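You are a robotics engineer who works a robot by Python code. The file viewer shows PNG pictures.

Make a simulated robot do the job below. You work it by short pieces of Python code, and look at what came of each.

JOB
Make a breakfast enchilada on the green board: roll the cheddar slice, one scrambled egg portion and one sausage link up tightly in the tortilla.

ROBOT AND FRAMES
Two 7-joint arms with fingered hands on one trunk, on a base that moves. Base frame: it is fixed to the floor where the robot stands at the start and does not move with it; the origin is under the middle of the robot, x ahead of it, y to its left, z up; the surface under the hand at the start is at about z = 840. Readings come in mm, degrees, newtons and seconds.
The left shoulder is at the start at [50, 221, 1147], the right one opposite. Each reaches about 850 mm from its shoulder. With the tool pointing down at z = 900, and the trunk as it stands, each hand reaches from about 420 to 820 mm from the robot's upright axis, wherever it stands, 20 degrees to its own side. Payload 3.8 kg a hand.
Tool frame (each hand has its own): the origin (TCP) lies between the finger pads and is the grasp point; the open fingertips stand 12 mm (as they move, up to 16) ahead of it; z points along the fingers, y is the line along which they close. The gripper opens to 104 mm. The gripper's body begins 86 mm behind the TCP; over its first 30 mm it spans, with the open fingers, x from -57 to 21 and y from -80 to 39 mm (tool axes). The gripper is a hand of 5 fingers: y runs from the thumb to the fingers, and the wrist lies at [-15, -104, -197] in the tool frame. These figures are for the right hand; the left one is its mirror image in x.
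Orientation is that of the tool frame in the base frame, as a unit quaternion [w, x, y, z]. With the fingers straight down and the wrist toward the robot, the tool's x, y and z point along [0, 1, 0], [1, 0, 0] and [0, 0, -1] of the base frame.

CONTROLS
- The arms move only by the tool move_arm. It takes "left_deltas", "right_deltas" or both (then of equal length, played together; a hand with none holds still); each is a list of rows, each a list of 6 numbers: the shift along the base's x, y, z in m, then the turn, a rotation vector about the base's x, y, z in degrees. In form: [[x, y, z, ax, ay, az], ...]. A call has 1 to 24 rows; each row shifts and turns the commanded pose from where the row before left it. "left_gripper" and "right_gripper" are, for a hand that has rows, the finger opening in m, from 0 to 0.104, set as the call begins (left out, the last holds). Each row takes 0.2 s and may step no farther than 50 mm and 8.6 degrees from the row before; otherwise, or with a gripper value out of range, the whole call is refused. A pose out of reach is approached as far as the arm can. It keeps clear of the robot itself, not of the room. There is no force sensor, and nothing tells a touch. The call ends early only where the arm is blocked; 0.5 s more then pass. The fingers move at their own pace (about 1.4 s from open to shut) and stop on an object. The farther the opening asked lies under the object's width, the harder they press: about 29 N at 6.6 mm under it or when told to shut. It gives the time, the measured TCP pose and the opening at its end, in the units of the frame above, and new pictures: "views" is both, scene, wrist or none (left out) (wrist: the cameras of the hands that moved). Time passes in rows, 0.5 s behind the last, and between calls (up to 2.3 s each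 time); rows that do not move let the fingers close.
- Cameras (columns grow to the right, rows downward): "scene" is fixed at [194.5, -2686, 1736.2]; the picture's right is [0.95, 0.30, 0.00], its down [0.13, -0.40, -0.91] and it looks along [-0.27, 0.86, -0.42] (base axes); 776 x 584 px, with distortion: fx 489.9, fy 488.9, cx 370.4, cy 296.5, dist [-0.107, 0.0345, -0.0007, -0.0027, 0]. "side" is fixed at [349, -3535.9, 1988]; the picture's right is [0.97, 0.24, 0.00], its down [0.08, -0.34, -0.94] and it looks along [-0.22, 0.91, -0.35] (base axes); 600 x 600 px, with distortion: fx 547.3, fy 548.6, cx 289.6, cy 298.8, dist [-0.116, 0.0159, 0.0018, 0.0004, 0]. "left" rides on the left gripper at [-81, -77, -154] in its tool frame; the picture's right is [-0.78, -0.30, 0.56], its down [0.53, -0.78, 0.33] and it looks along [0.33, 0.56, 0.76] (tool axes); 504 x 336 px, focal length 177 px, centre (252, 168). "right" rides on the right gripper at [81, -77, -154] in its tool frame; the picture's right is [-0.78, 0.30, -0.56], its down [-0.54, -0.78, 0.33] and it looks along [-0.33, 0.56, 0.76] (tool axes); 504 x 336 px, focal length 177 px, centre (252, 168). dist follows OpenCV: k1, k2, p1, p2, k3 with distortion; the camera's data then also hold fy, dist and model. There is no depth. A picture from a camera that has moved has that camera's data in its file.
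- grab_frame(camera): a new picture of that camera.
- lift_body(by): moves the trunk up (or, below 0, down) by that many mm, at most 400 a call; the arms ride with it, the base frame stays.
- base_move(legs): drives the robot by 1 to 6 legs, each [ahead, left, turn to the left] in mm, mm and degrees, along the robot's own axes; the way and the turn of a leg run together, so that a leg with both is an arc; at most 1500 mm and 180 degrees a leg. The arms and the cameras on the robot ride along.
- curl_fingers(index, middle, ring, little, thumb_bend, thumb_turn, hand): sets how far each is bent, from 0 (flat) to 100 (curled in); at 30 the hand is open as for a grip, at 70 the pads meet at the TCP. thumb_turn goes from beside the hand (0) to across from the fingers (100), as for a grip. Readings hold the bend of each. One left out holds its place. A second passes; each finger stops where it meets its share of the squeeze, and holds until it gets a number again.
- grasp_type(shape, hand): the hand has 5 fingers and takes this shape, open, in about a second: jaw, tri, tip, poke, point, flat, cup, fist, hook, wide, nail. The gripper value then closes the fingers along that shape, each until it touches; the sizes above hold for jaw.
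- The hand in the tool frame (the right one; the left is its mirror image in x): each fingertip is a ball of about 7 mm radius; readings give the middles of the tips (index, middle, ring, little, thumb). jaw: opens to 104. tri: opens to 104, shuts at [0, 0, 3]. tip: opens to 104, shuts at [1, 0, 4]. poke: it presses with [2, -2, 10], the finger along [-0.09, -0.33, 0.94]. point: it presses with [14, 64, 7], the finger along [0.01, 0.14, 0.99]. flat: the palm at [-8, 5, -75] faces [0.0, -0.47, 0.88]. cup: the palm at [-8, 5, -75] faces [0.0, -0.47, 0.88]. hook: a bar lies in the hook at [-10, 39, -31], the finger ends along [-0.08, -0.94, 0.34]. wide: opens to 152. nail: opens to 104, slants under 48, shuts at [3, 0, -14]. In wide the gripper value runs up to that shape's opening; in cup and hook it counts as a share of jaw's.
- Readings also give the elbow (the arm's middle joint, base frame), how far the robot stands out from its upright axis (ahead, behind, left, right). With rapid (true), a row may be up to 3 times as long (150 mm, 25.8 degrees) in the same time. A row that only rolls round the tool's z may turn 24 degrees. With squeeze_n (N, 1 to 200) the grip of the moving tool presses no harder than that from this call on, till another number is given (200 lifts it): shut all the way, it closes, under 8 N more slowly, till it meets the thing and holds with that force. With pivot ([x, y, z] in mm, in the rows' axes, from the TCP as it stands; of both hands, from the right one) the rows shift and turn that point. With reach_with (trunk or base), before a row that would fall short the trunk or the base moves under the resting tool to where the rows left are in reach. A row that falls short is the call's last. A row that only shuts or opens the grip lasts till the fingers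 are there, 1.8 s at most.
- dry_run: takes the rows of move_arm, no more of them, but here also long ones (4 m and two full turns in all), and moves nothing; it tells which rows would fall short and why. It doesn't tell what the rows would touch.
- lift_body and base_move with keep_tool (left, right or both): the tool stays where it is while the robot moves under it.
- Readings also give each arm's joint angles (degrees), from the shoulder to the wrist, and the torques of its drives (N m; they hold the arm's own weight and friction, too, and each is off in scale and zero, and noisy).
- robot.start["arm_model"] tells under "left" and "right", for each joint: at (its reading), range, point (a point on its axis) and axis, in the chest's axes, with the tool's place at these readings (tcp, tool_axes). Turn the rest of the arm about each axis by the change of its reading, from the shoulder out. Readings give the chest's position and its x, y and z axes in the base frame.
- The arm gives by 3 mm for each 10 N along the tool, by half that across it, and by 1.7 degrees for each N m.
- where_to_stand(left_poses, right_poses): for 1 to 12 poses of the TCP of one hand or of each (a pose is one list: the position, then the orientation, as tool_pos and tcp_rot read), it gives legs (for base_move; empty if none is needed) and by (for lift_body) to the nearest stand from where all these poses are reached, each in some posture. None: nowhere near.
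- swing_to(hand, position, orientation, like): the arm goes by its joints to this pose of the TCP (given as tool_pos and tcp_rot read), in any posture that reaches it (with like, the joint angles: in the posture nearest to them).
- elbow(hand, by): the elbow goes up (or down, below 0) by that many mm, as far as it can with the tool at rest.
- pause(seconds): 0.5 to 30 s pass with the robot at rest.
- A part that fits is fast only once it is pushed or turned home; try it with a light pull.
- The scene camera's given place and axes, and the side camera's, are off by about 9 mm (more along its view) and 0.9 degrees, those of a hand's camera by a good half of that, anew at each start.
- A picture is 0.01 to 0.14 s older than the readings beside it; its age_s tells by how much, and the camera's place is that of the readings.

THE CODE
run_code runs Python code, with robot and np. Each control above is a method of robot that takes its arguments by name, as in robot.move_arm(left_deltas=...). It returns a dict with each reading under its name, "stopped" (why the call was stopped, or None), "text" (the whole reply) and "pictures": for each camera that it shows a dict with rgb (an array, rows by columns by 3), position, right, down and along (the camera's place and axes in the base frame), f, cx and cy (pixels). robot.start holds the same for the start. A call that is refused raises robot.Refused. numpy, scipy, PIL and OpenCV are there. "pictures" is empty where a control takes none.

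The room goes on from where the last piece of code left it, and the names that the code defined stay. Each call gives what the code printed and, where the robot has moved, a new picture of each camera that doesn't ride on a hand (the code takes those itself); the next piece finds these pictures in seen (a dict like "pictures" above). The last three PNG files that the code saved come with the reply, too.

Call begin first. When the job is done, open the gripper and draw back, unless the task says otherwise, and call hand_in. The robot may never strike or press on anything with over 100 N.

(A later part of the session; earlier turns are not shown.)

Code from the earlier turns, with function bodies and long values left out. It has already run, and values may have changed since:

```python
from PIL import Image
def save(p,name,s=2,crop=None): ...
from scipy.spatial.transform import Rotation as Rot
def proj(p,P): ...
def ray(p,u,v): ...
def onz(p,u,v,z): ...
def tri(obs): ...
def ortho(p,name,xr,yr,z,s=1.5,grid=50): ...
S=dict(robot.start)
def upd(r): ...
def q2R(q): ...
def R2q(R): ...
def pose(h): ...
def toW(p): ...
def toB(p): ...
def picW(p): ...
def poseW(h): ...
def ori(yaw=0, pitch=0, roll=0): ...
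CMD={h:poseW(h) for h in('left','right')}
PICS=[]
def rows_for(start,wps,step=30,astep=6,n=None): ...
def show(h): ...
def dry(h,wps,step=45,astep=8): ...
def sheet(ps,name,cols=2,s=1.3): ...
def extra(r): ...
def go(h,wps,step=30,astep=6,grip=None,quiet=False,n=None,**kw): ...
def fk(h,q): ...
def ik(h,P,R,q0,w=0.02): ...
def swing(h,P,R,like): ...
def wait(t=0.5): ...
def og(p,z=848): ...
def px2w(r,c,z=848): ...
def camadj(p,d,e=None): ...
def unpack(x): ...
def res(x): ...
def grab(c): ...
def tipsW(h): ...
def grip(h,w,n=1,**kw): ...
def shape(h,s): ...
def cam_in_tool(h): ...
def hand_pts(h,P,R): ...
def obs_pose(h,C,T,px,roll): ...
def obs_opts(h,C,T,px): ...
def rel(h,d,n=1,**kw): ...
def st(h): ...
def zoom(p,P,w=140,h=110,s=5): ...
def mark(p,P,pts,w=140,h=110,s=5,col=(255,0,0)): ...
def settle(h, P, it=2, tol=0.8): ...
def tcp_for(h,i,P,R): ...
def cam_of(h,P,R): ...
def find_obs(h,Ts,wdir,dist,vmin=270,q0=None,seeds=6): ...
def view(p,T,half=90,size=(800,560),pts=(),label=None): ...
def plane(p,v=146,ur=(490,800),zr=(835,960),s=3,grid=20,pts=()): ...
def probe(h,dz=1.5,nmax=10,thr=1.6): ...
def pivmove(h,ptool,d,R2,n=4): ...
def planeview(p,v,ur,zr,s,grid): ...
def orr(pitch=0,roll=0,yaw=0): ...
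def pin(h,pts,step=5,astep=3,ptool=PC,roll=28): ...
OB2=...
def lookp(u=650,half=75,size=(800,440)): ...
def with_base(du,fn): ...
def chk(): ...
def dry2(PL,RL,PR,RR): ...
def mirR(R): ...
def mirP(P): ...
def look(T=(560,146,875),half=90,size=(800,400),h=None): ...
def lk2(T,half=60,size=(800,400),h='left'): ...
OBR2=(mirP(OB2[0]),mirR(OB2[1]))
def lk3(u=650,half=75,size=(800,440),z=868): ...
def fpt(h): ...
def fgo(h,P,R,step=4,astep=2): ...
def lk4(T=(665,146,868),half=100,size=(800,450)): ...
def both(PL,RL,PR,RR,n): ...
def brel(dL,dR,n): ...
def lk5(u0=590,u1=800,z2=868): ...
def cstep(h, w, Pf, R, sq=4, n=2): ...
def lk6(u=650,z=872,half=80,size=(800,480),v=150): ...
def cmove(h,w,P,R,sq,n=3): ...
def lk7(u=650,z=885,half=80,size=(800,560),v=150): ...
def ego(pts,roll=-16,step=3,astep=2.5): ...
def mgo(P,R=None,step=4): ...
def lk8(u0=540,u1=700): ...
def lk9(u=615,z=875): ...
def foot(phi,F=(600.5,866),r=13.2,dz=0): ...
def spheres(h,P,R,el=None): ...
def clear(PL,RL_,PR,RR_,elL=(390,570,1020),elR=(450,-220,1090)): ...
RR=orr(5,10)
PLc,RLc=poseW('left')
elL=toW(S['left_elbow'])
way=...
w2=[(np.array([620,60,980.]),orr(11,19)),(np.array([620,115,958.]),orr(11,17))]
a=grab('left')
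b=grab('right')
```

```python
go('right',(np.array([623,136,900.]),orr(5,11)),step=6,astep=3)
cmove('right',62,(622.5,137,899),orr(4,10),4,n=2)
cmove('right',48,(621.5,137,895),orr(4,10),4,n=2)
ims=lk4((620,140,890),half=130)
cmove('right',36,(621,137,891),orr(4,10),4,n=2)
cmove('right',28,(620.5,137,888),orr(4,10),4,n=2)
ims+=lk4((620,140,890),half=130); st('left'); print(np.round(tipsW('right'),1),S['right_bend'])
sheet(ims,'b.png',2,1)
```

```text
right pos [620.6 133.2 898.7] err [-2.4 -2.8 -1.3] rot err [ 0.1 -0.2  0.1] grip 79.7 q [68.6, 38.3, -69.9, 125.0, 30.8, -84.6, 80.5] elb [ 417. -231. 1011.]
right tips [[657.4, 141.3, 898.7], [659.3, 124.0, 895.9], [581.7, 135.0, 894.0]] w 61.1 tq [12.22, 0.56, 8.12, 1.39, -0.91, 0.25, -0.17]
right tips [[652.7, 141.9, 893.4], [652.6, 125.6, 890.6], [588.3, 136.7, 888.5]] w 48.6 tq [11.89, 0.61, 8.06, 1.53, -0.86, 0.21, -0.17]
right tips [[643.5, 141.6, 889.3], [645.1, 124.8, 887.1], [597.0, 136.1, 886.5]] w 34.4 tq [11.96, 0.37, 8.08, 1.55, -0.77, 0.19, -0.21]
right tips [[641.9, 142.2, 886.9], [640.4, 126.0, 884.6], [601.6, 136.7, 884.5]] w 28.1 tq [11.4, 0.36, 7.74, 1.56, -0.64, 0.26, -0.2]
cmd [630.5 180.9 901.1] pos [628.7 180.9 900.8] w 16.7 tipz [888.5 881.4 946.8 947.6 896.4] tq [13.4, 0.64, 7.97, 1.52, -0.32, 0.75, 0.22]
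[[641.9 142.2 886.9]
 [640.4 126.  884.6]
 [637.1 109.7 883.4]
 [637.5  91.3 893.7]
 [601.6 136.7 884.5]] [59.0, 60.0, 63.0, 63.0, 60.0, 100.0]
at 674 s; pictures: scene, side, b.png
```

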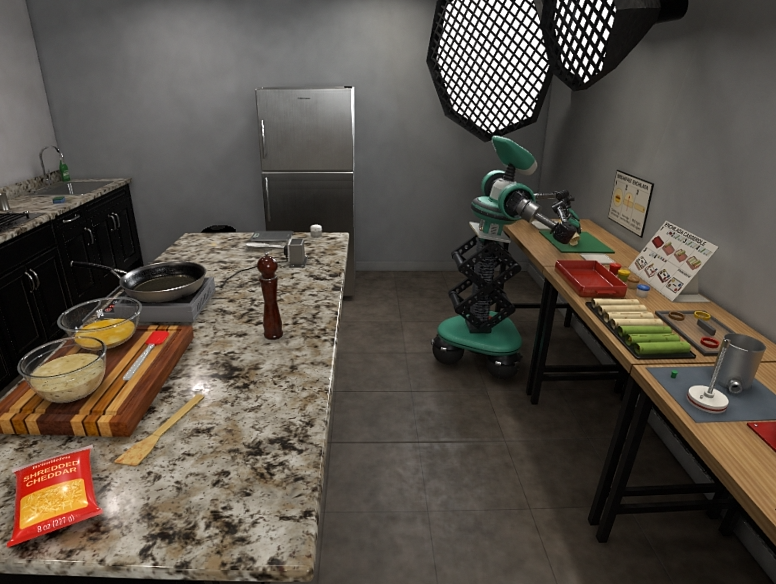

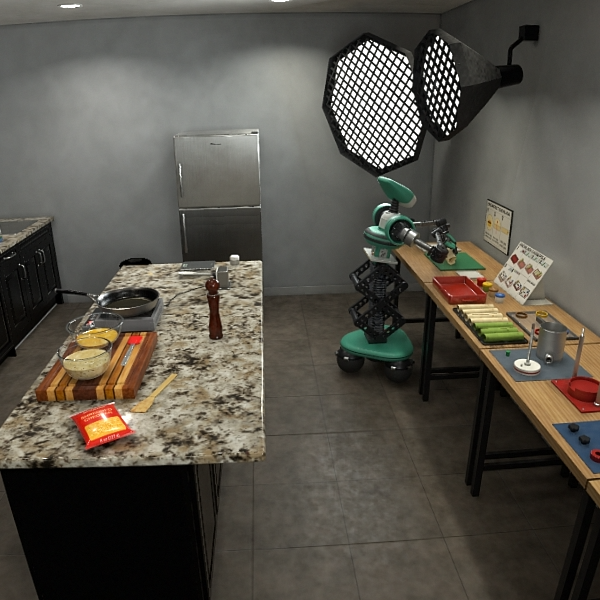

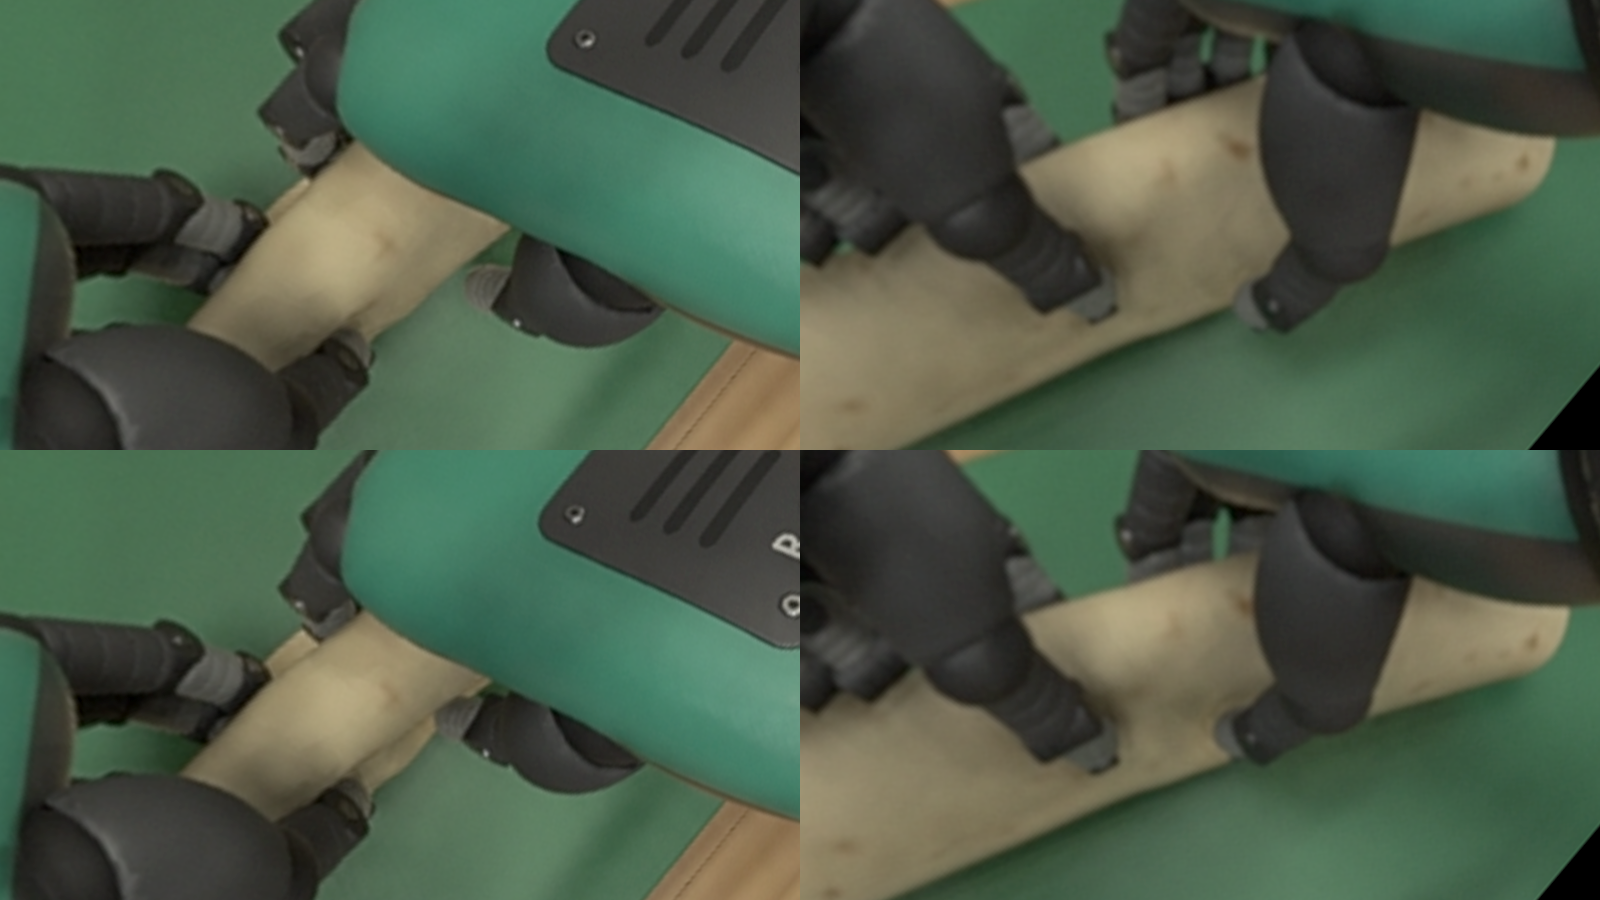

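```python
grip('right',19,squeeze_n=9); st('right'); st('left'); print(np.round(tipsW('right'),1),S['right_bend']); print(S['right_fingertips'])
a=grab('left');b=grab('right')
sheet([a,b],'a.png',2,1.6)
```

```text
cmd [620.5 137.  888. ] pos [619.9 136.2 887.7] w 25.8 tipz [879.9 876.8 876.1 885.3 877.4] tq [11.69, 0.62, 7.93, 1.46, -0.77, 0.24, -0.2]
cmd [630.5 180.9 901.1] pos [628.9 180.7 900.9] w 16.9 tipz [888.7 881.5 946.9 947.6 896.5] tq [12.99, 1.41, 7.78, 1.69, -0.16, 0.7, 0.2]
[[641.7 142.3 886.9]
 [638.4 126.5 883.8]
 [636.1 109.1 883.1]
 [637.4  92.3 892.3]
 [601.4 136.7 884.4]] [59.0, 61.0, 63.0, 64.0, 60.0, 100.0]
[[5.4, 21.8, 3.4], [-10.6, 18.2, 3.3], [-27.8, 15.7, 0.7], [-42.7, 17.5, -11.3], [0.2, -18.6, 2.1]]
at 674 s; pictures: scene, side, a.png
```

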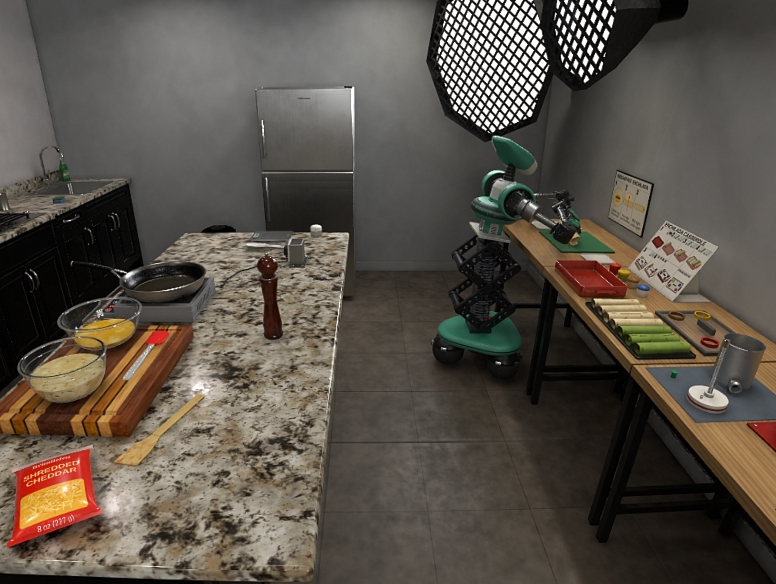

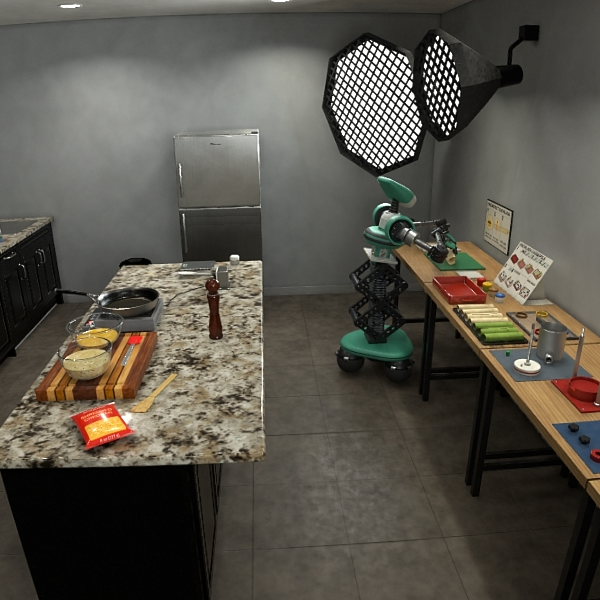

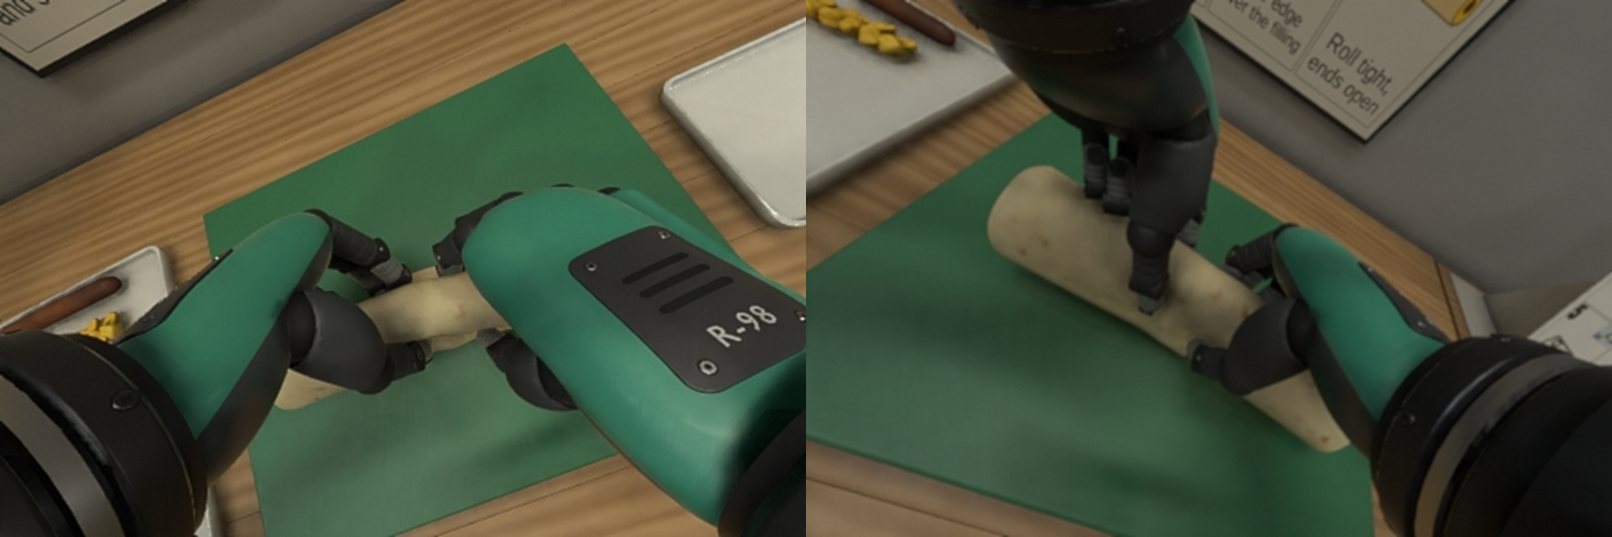

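```python
brel((-1,0,-5),(-1,0,-5),3)
brel((-2,0,-5),(-2,0,-5),3)
brel((-1,0,-3),(-1,0,-3),2)
ims=lk4((615,140,880),half=130)
sheet(ims,'b.png',2,1)
```

```text
left tips [[642.8, 173.3, 889.9], [645.2, 188.6, 882.7], [607.2, 181.0, 897.6]] w 16.9 tq [12.37, 1.05, 7.27, 2.01, -0.07, 0.68, 0.2]
right tips [[638.1, 143.0, 879.8], [635.8, 127.2, 877.2], [598.2, 136.9, 877.4]] w 25.0 tq [11.41, 0.87, 7.69, 1.69, -0.95, 0.16, -0.14]
left tips [[639.3, 172.4, 885.2], [641.6, 187.7, 877.9], [604.5, 179.2, 893.2]] w 16.7 tq [11.86, 2.18, 7.18, 1.94, -0.01, 0.25, 0.08]
right tips [[636.3, 143.7, 875.9], [634.0, 127.9, 873.3], [596.3, 137.6, 873.4]] w 25.1 tq [9.94, 2.66, 5.83, 0.33, -0.57, -0.74, -0.24]
left tips [[638.5, 174.6, 881.7], [638.4, 189.7, 875.2], [603.7, 180.7, 890.9]] w 16.8 tq [10.04, 0.97, 5.66, 2.29, 0.45, 0.33, 0.09]
right tips [[636.6, 142.5, 876.0], [634.4, 126.8, 873.5], [596.7, 136.4, 873.4]] w 25.1 tq [8.17, 1.44, 4.31, 0.22, 0.02, -0.75, -0.21]
at 678 s; pictures: scene, side, b.png
```

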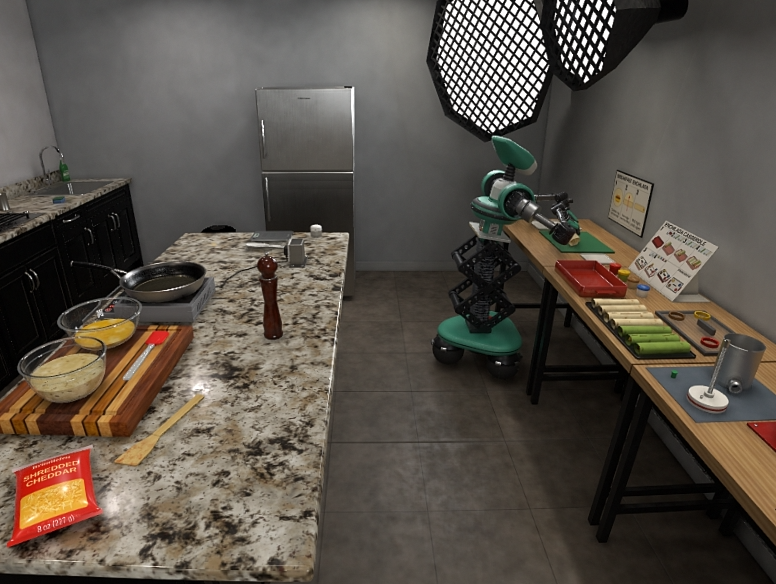

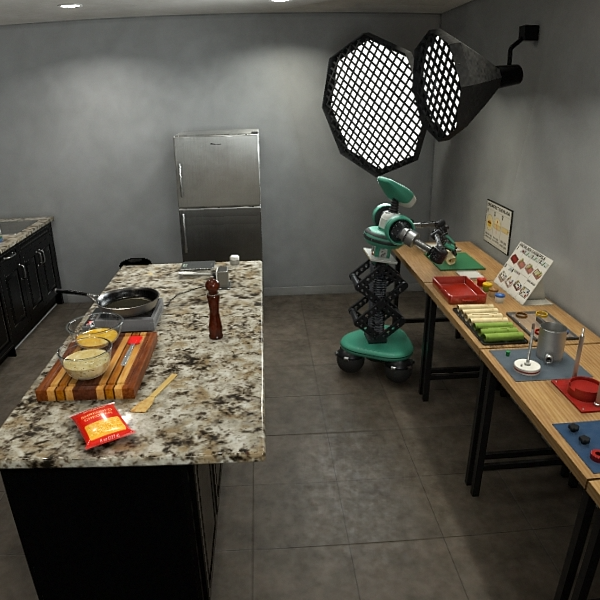

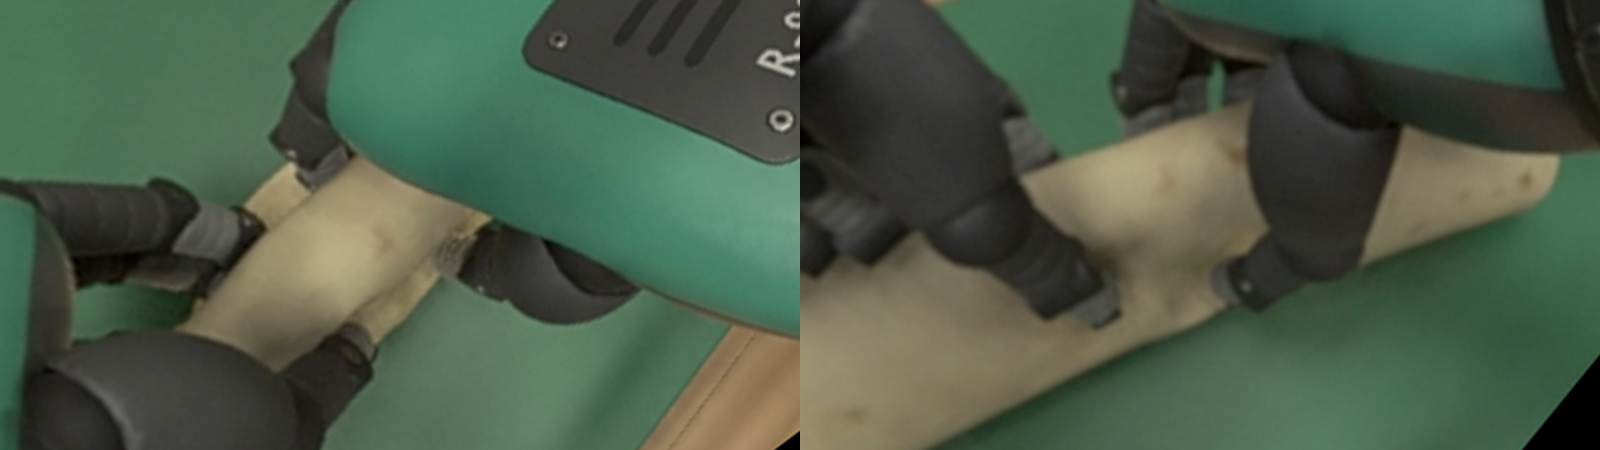

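```python
brel((0,0,2),(0,0,1.5),1)
grip('left',48,squeeze_n=20); st('right')
P,R=CMD['left']
go('left',(P+np.array([10,22,55]),R),step=8,quiet=True); st('right')
a=grab('left');b=grab('right')
go('left',[(np.array([690,290,975.]),orr(-25,-28))],step=20,astep=5,quiet=True)
shape('left','fist')
OBLb=(np.array([750,310,897.]),OB2[1])
go('left',[(np.array([745,310,950.]),OB2[1]),OBLb],step=20,astep=5)
def lk10(u=620,z=878):
    ims=lk6(u,z,75,(800,500)); a=PICS[-2]
    return ims+[plane(a,v=215,ur=(u-70,u+90),zr=(835,935),s=5,grid=10).transpose(Image.FLIP_LEFT_RIGHT) if False else plane(a,v=215,ur=(u-70,u+90),zr=(835,935),s=5,grid=10),ortho(PICS[-1],None,(u-80,u+100),(0,290),870,2.75,grid=20)]
sheet(lk10(),'b.png',2,1); sheet([a,b],'a.png',2,1.6); st('right')
```

```text
left tips [[639.4, 174.0, 882.2], [639.3, 189.1, 875.7], [604.5, 180.2, 891.4]] w 16.8 tq [12.37, 0.47, 6.57, 2.05, 0.28, 0.41, 0.07]
right tips [[636.0, 142.3, 876.5], [633.8, 126.6, 873.9], [596.1, 136.2, 874.0]] w 25.1 tq [9.21, 1.74, 5.57, 0.42, -0.18, -0.49, -0.23]
cmd [616.5 137.  876.5] pos [616.1 136.7 878.4] w 25.2 tipz [870.2 867.7 866.9 877.4 867.4] tq [8.92, 1.09, 5.37, 1.14, 0.03, -0.18, -0.24]
cmd [616.5 137.  876.5] pos [616.4 136.5 878. ] w 25.6 tipz [869.8 867.3 866.5 877.  867. ] tq [9.49, 0.44, 5.52, 1.35, 0.08, -0.13, -0.24]
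left pos [746.9 308.3 897.5] err [-3.1 -1.7  0.5] rot err [0.1 0.2 0.2] grip 0.0 q [42.6, 37.1, -23.2, 74.4, 121.6, -66.3, -106.7] elb [355. 538. 948.]
cmd [616.5 137.  876.5] pos [615.6 136.  877.3] w 25.4 tipz [869.  865.3 865.7 876.2 866.4] tq [10.04, 0.25, 6.18, 1.46, -0.27, 0.06, -0.25]
at 695 s; pictures: scene, side, b.png, a.png
```

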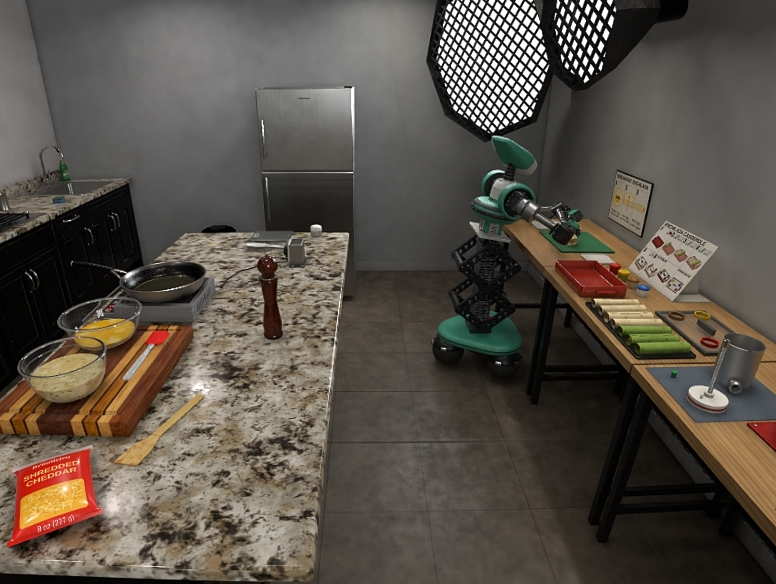

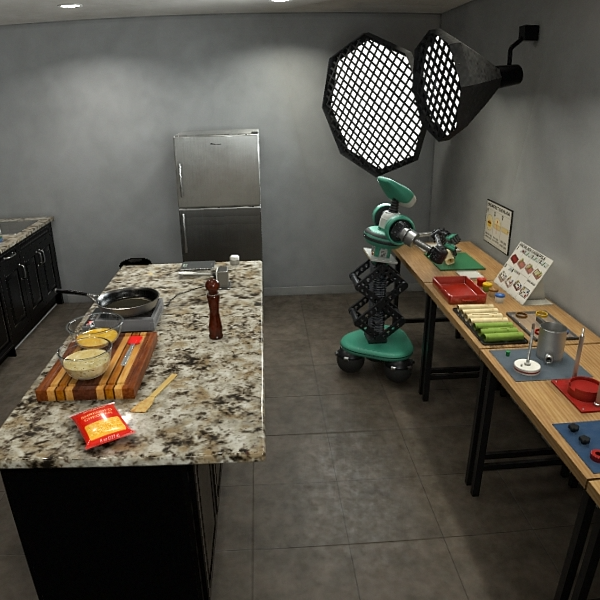

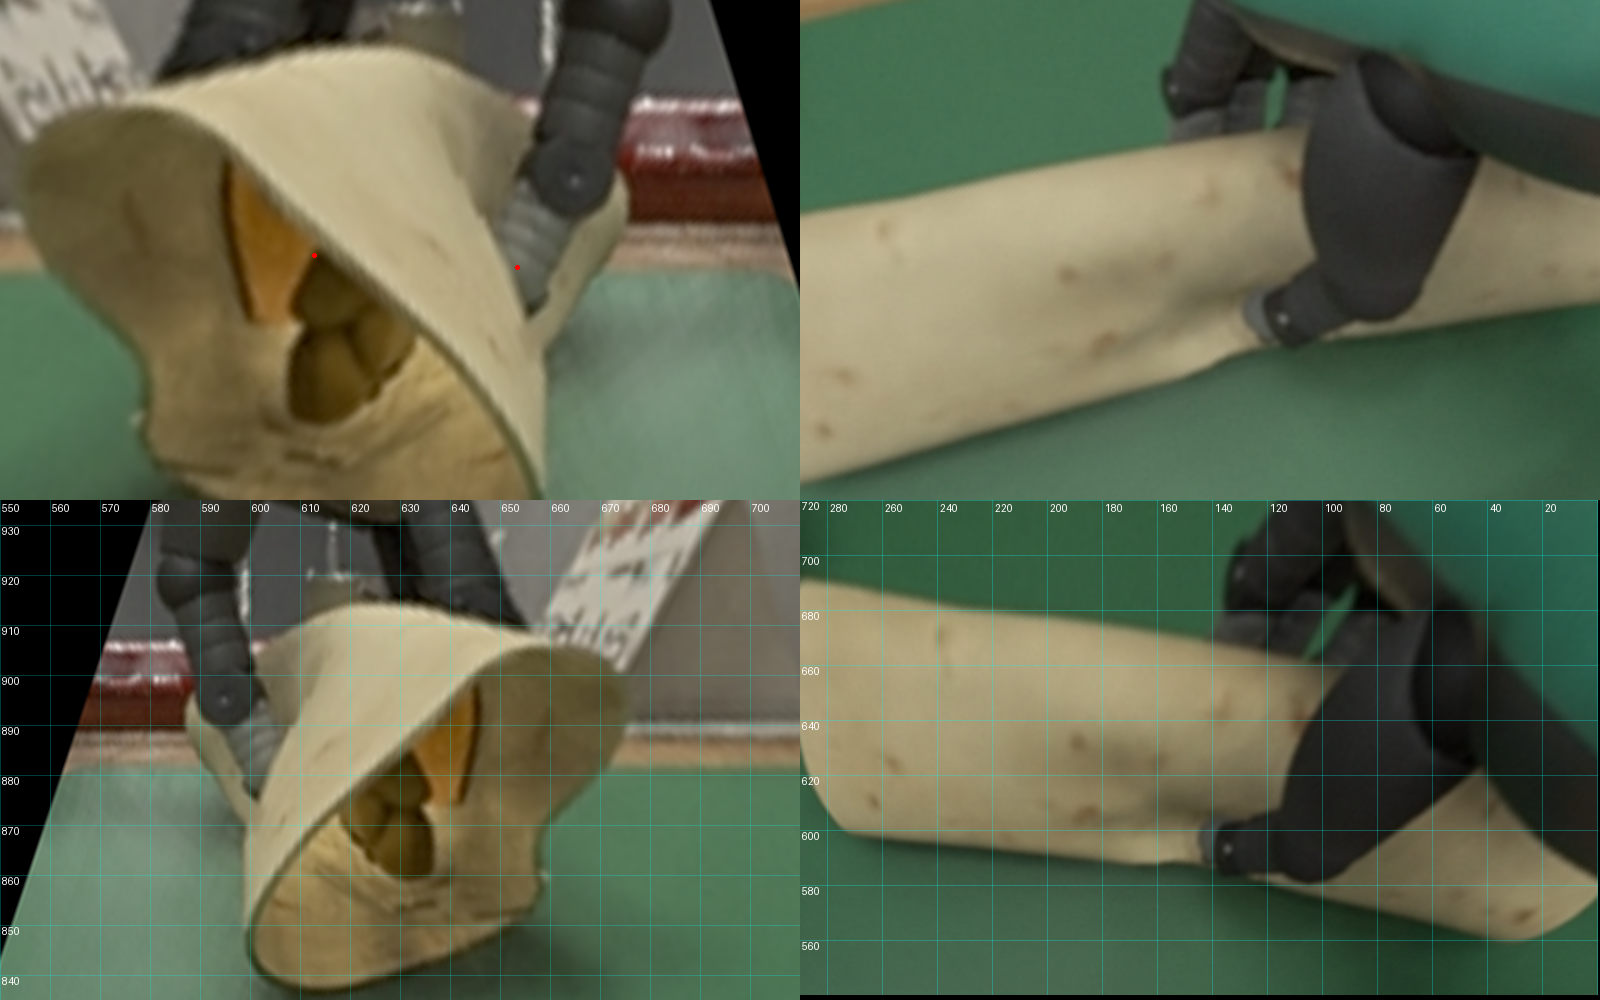

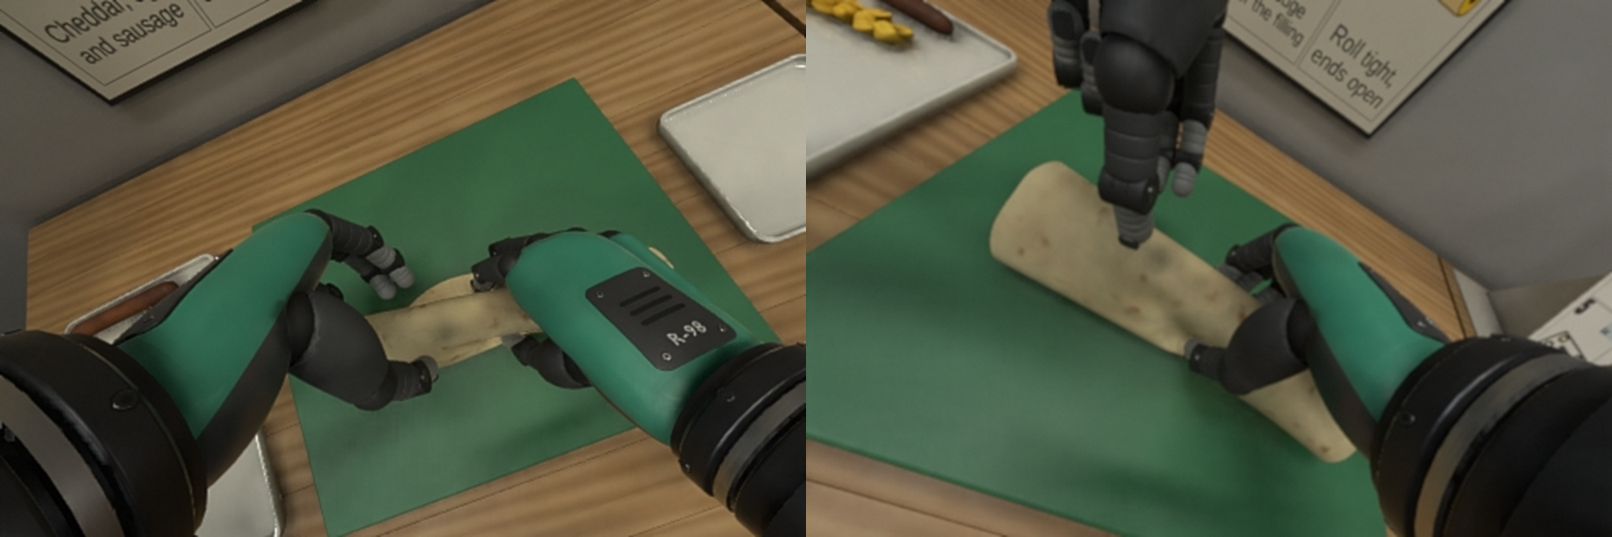

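```python
dry('right',[(CMD['right'][0]+[-30,0,1],CMD['right'][1])])
Rpl=orr(-42,-12)
go('left',[(np.array([745,310,950.]),OB2[1]),(np.array([725,260,955.]),orr(-42,-25))],step=20,astep=5,quiet=True)
shape('left','tri'); grip('left',4,squeeze_n=20)
PRc,RRc=poseW('right')
for P in [(700,190,915),(665,172,870)]: print(clear(P,Rpl,PRc,RRc,elL=(470,490,1050),elR=toW(S['right_elbow'])))
go('left',(np.array([705,195,920.]),Rpl),step=15,astep=4)
sheet(lk8(560,720)+[ortho(PICS[-2],None,(560,720),(0,290),852,2.75,grid=20),view(PICS[-2],(640,160,865),110,(800,440))],'b.png',2,1)
```

```text
every row is in reach
right fingertips at the last pose, as now bent (base frame): [[536.0, 316.0, 875.0], [541.0, 300.0, 872.0], [542.0, 282.0, 872.0], [546.0, 266.0, 882.0], [499.0, 300.0, 873.0]]
(np.float64(71.1), 'thumb', 'body')
(np.float64(39.3), 'thumb', 'body')
left pos [701.2 195.5 920.9] err [-3.8  0.5  0.9] rot err [-0.2  0.2  0.2] grip 4.8 q [87.0, 17.8, -67.2, 60.8, 80.9, -97.8, 48.2] elb [ 481.  432. 1083.]
at 712 s; pictures: scene, side, b.png
```

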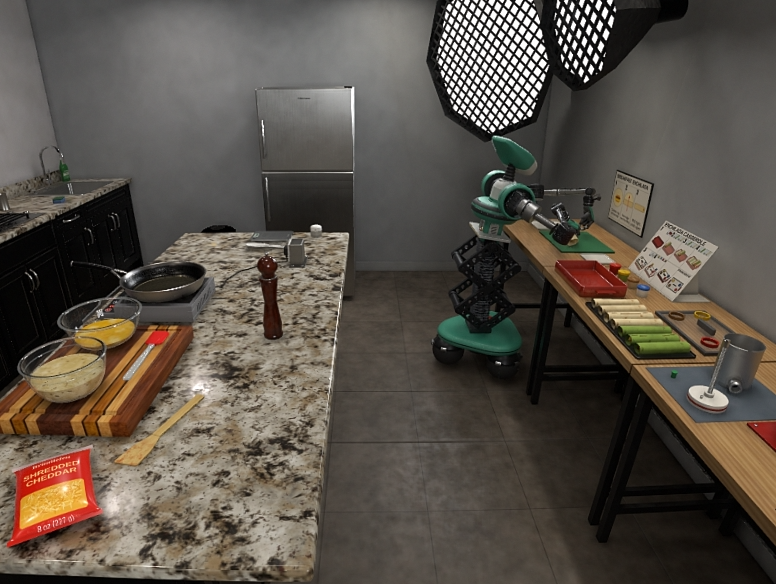

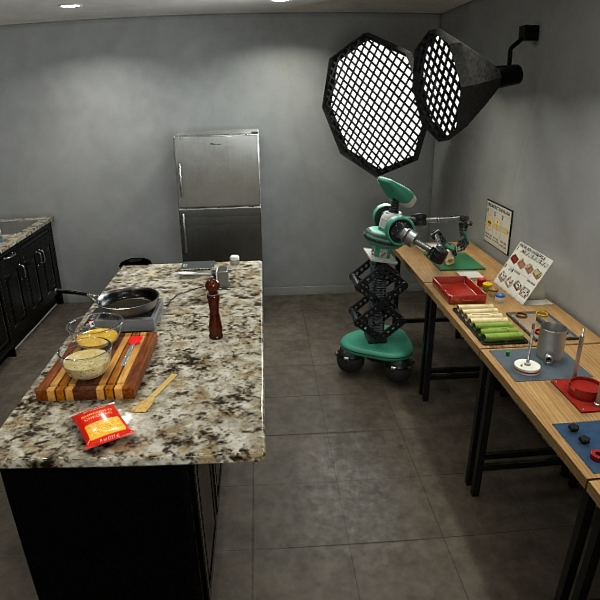

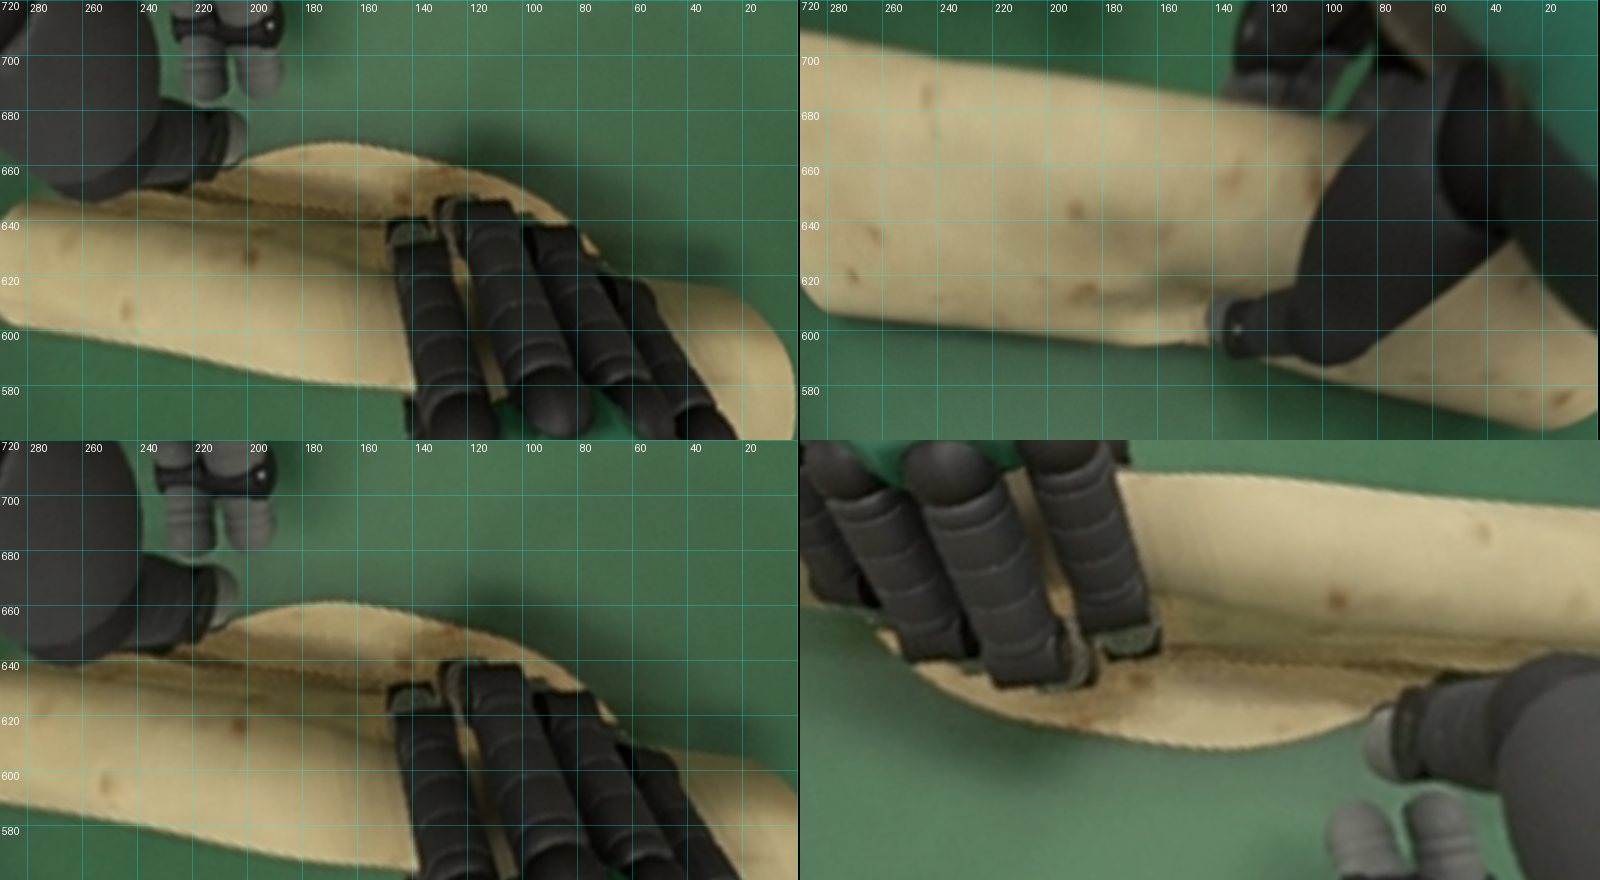

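```python
go('left',(np.array([730,215,945.]),Rpl),step=15,quiet=True)
PR=np.array([0,0,3.])
def rgo(pts,roll=10,yaw=8,step=4,astep=2.5):
    wps=[]
    for (u,v,z,p) in pts:
        R=orr(p,roll,yaw); wps.append((np.array([u,v,z],float)-R.apply(PR),R))
    go('right',wps,step=step,astep=astep,quiet=True); P,R=poseW('right')
    print('clamp at',np.round(P+R.apply(PR),1),'tips',np.round(tipsW('right')[[0,1,4]],1).tolist(),'w',S['right_grip_width'],'tq',S['right_joint torques'])
P,R=CMD['right']; print(P+R.apply(PR))
rgo([(660,137,874.8,4)],step=4)
rgo([(656,137,874.3,12),(652,137,873.8,20)],step=2,astep=2); show('right')
a=grab('left');b=grab('right')
sheet([ortho(a,None,(600,760),(0,290),852,2.75,grid=20),view(a,(675,160,865),110,(800,440)),view(b,(650,150,880),130,(800,440))],'b.png',2,1)
```

```text
[616.70609015 137.52094453 873.55277357]
clamp at [658.4 135.1 874.5] tips [[678.2, 143.2, 876.0], [678.4, 126.7, 872.4], [638.3, 134.6, 873.2]] w 25.2 tq [13.2, 0.63, 8.91, 1.75, -1.07, 0.51, -0.1]
clamp at [651.1 135.5 873.8] tips [[669.7, 143.7, 880.8], [670.9, 127.3, 877.4], [631.9, 133.5, 867.4]] w 25.1 tq [10.32, 0.56, 6.91, 1.82, -0.77, 0.12, -0.15]
right pos [650.1 135.  876.6] err [-0.9 -1.5 -0. ] rot err [ 0.4 -0.   0.2] grip 25.1 q [64.2, 41.4, -75.6, 123.9, 11.1, -70.6, 77.2] elb [ 399. -243. 1002.]
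at 719 s; pictures: scene, side, b.png
```

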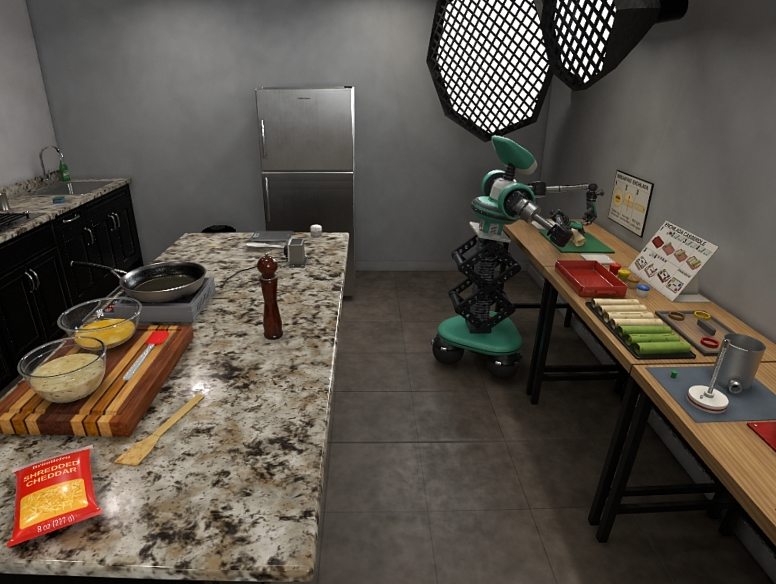

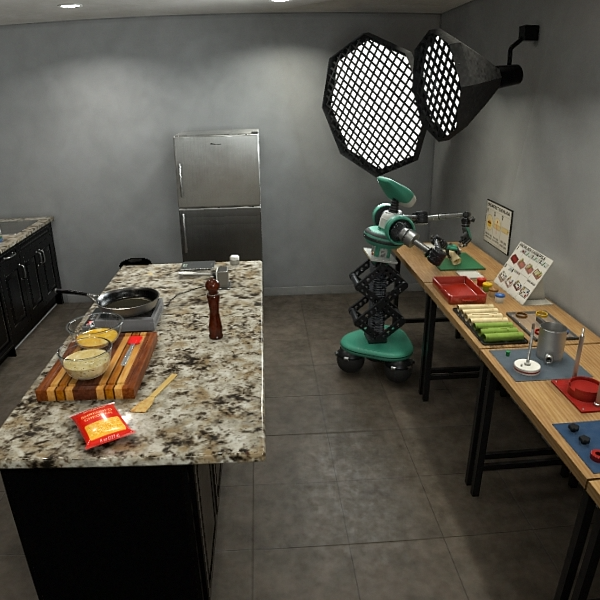

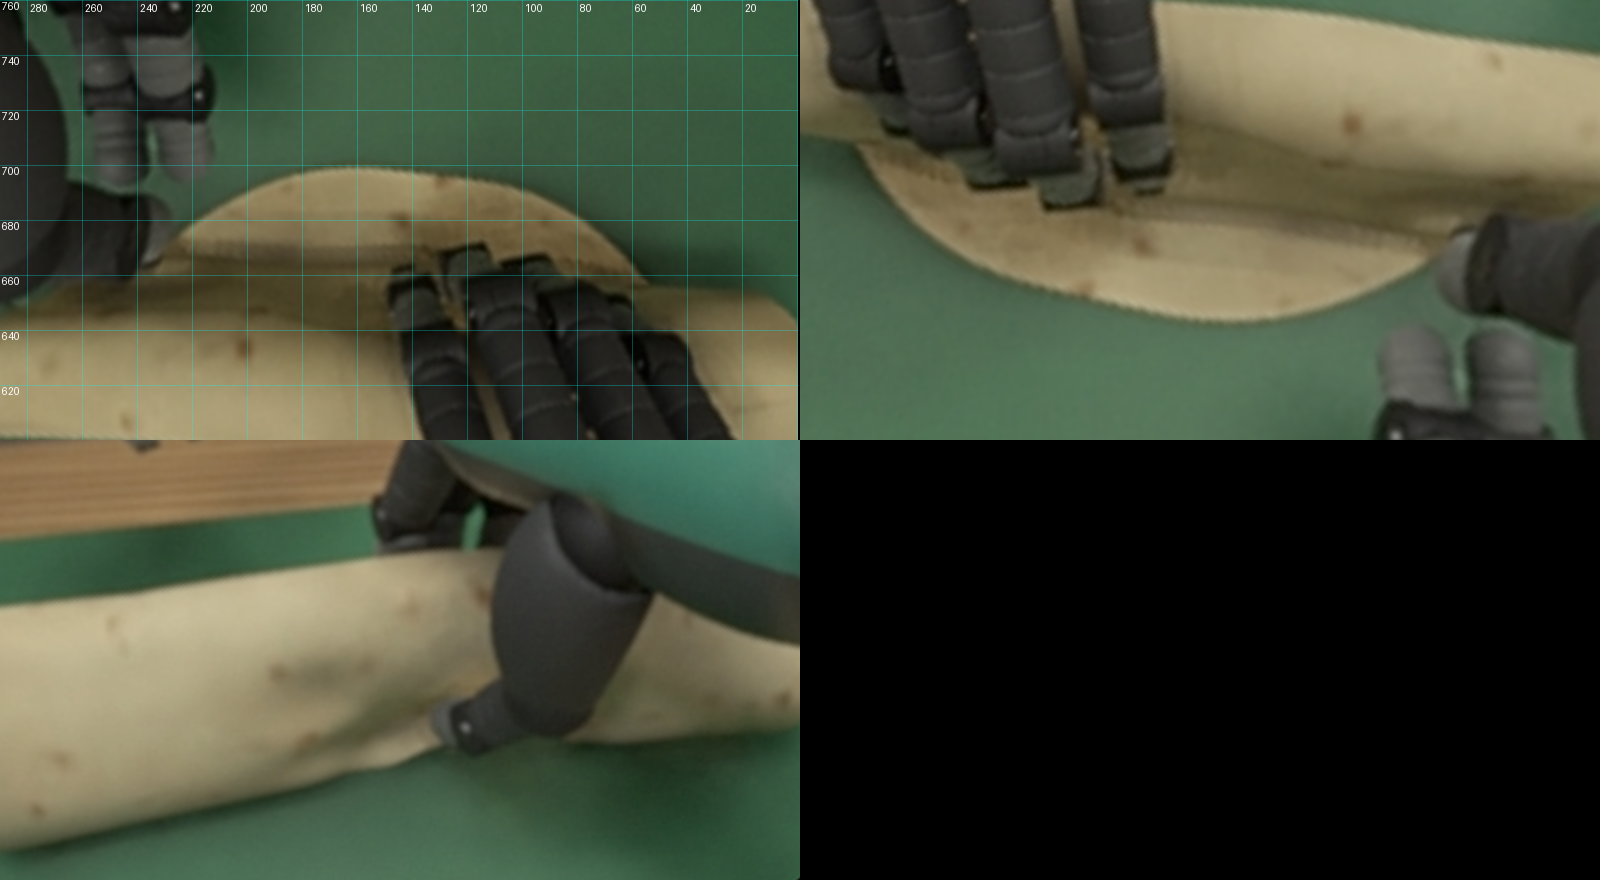

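```python
Rpl=orr(-37,-6)
def lgo(P,R=None,step=4):
    R=Rpl if R is None else R
    go('left',(np.array(P,float)-R.apply(fpt('left')),R),step=step,quiet=True)
    print('tips',np.round(tipsW('left')[[0,1,4]],1).tolist(),'tq',S['left_joint torques'],'| R',S['right_joint torques'])
PRc,RRc=poseW('right'); print(clear((690,172,868),Rpl,PRc,RRc,elL=(470,470,1070),elR=toW(S['right_elbow'])))
lgo((705,180,892),step=12)
lgo((693,172,872))
lgo((690,171,866),step=2)
ims=lk4((675,160,865),half=90)
t0=S['left_joint torques']
for k in range(7):
    rel('left',(0,0,-1.3))
    tq=S['left_joint torques']; print(np.round(tipsW('left')[[0,1]],1).tolist(),tq)
    if tq[0]<t0[0]-2.2 and tq[2]<t0[2]-1.5: break
ims+=lk4((675,160,865),half=90)
sheet(ims,'b.png',2,1)
```

```text
(np.float64(37.8), 'thumb', 'body')
tips [[702.0, 173.4, 893.4], [700.9, 189.1, 891.8], [687.0, 180.4, 904.5]] tq [16.65, -0.8, 6.11, 0.88, 0.28, 0.04, 0.02] | R [10.41, 0.88, 6.85, 1.66, -0.64, 0.12, -0.18]
tips [[690.2, 165.8, 872.3], [689.1, 181.5, 870.7], [675.2, 172.8, 883.4]] tq [15.58, -0.67, 6.04, 1.29, 0.15, 0.2, 0.06] | R [10.32, 0.75, 6.81, 1.71, -0.65, 0.14, -0.18]
tips [[688.3, 163.9, 867.6], [687.2, 179.5, 866.0], [674.1, 171.2, 877.7]] tq [14.18, -0.9, 5.13, 1.49, 0.37, -0.03, 0.08] | R [10.75, 0.91, 7.02, 1.73, -0.64, 0.13, -0.17]
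[[688.3, 165.0, 867.1], [687.2, 180.7, 865.5]] [12.96, -1.39, 4.45, 1.57, 0.59, -0.14, 0.02]
[[687.7, 164.3, 864.5], [686.6, 179.9, 862.9]] [12.06, -0.93, 4.06, 1.61, 0.53, -0.26, 0.07]
[[687.4, 163.9, 864.5], [686.3, 179.6, 862.9]] [12.06, -1.75, 4.08, 1.98, 0.74, -0.29, 0.08]
[[687.0, 164.7, 862.2], [685.8, 181.0, 861.4]] [12.16, -0.61, 4.09, 2.1, 0.62, -0.24, 0.08]
[[687.4, 164.3, 862.0], [685.2, 180.3, 861.5]] [12.92, -0.91, 3.88, 2.3, 0.59, -0.09, 0.08]
[[689.1, 164.1, 861.4], [687.0, 180.1, 860.9]] [11.01, -0.08, 3.44, 1.53, 0.46, -0.32, 0.09]
at 728 s; pictures: scene, side, b.png
```

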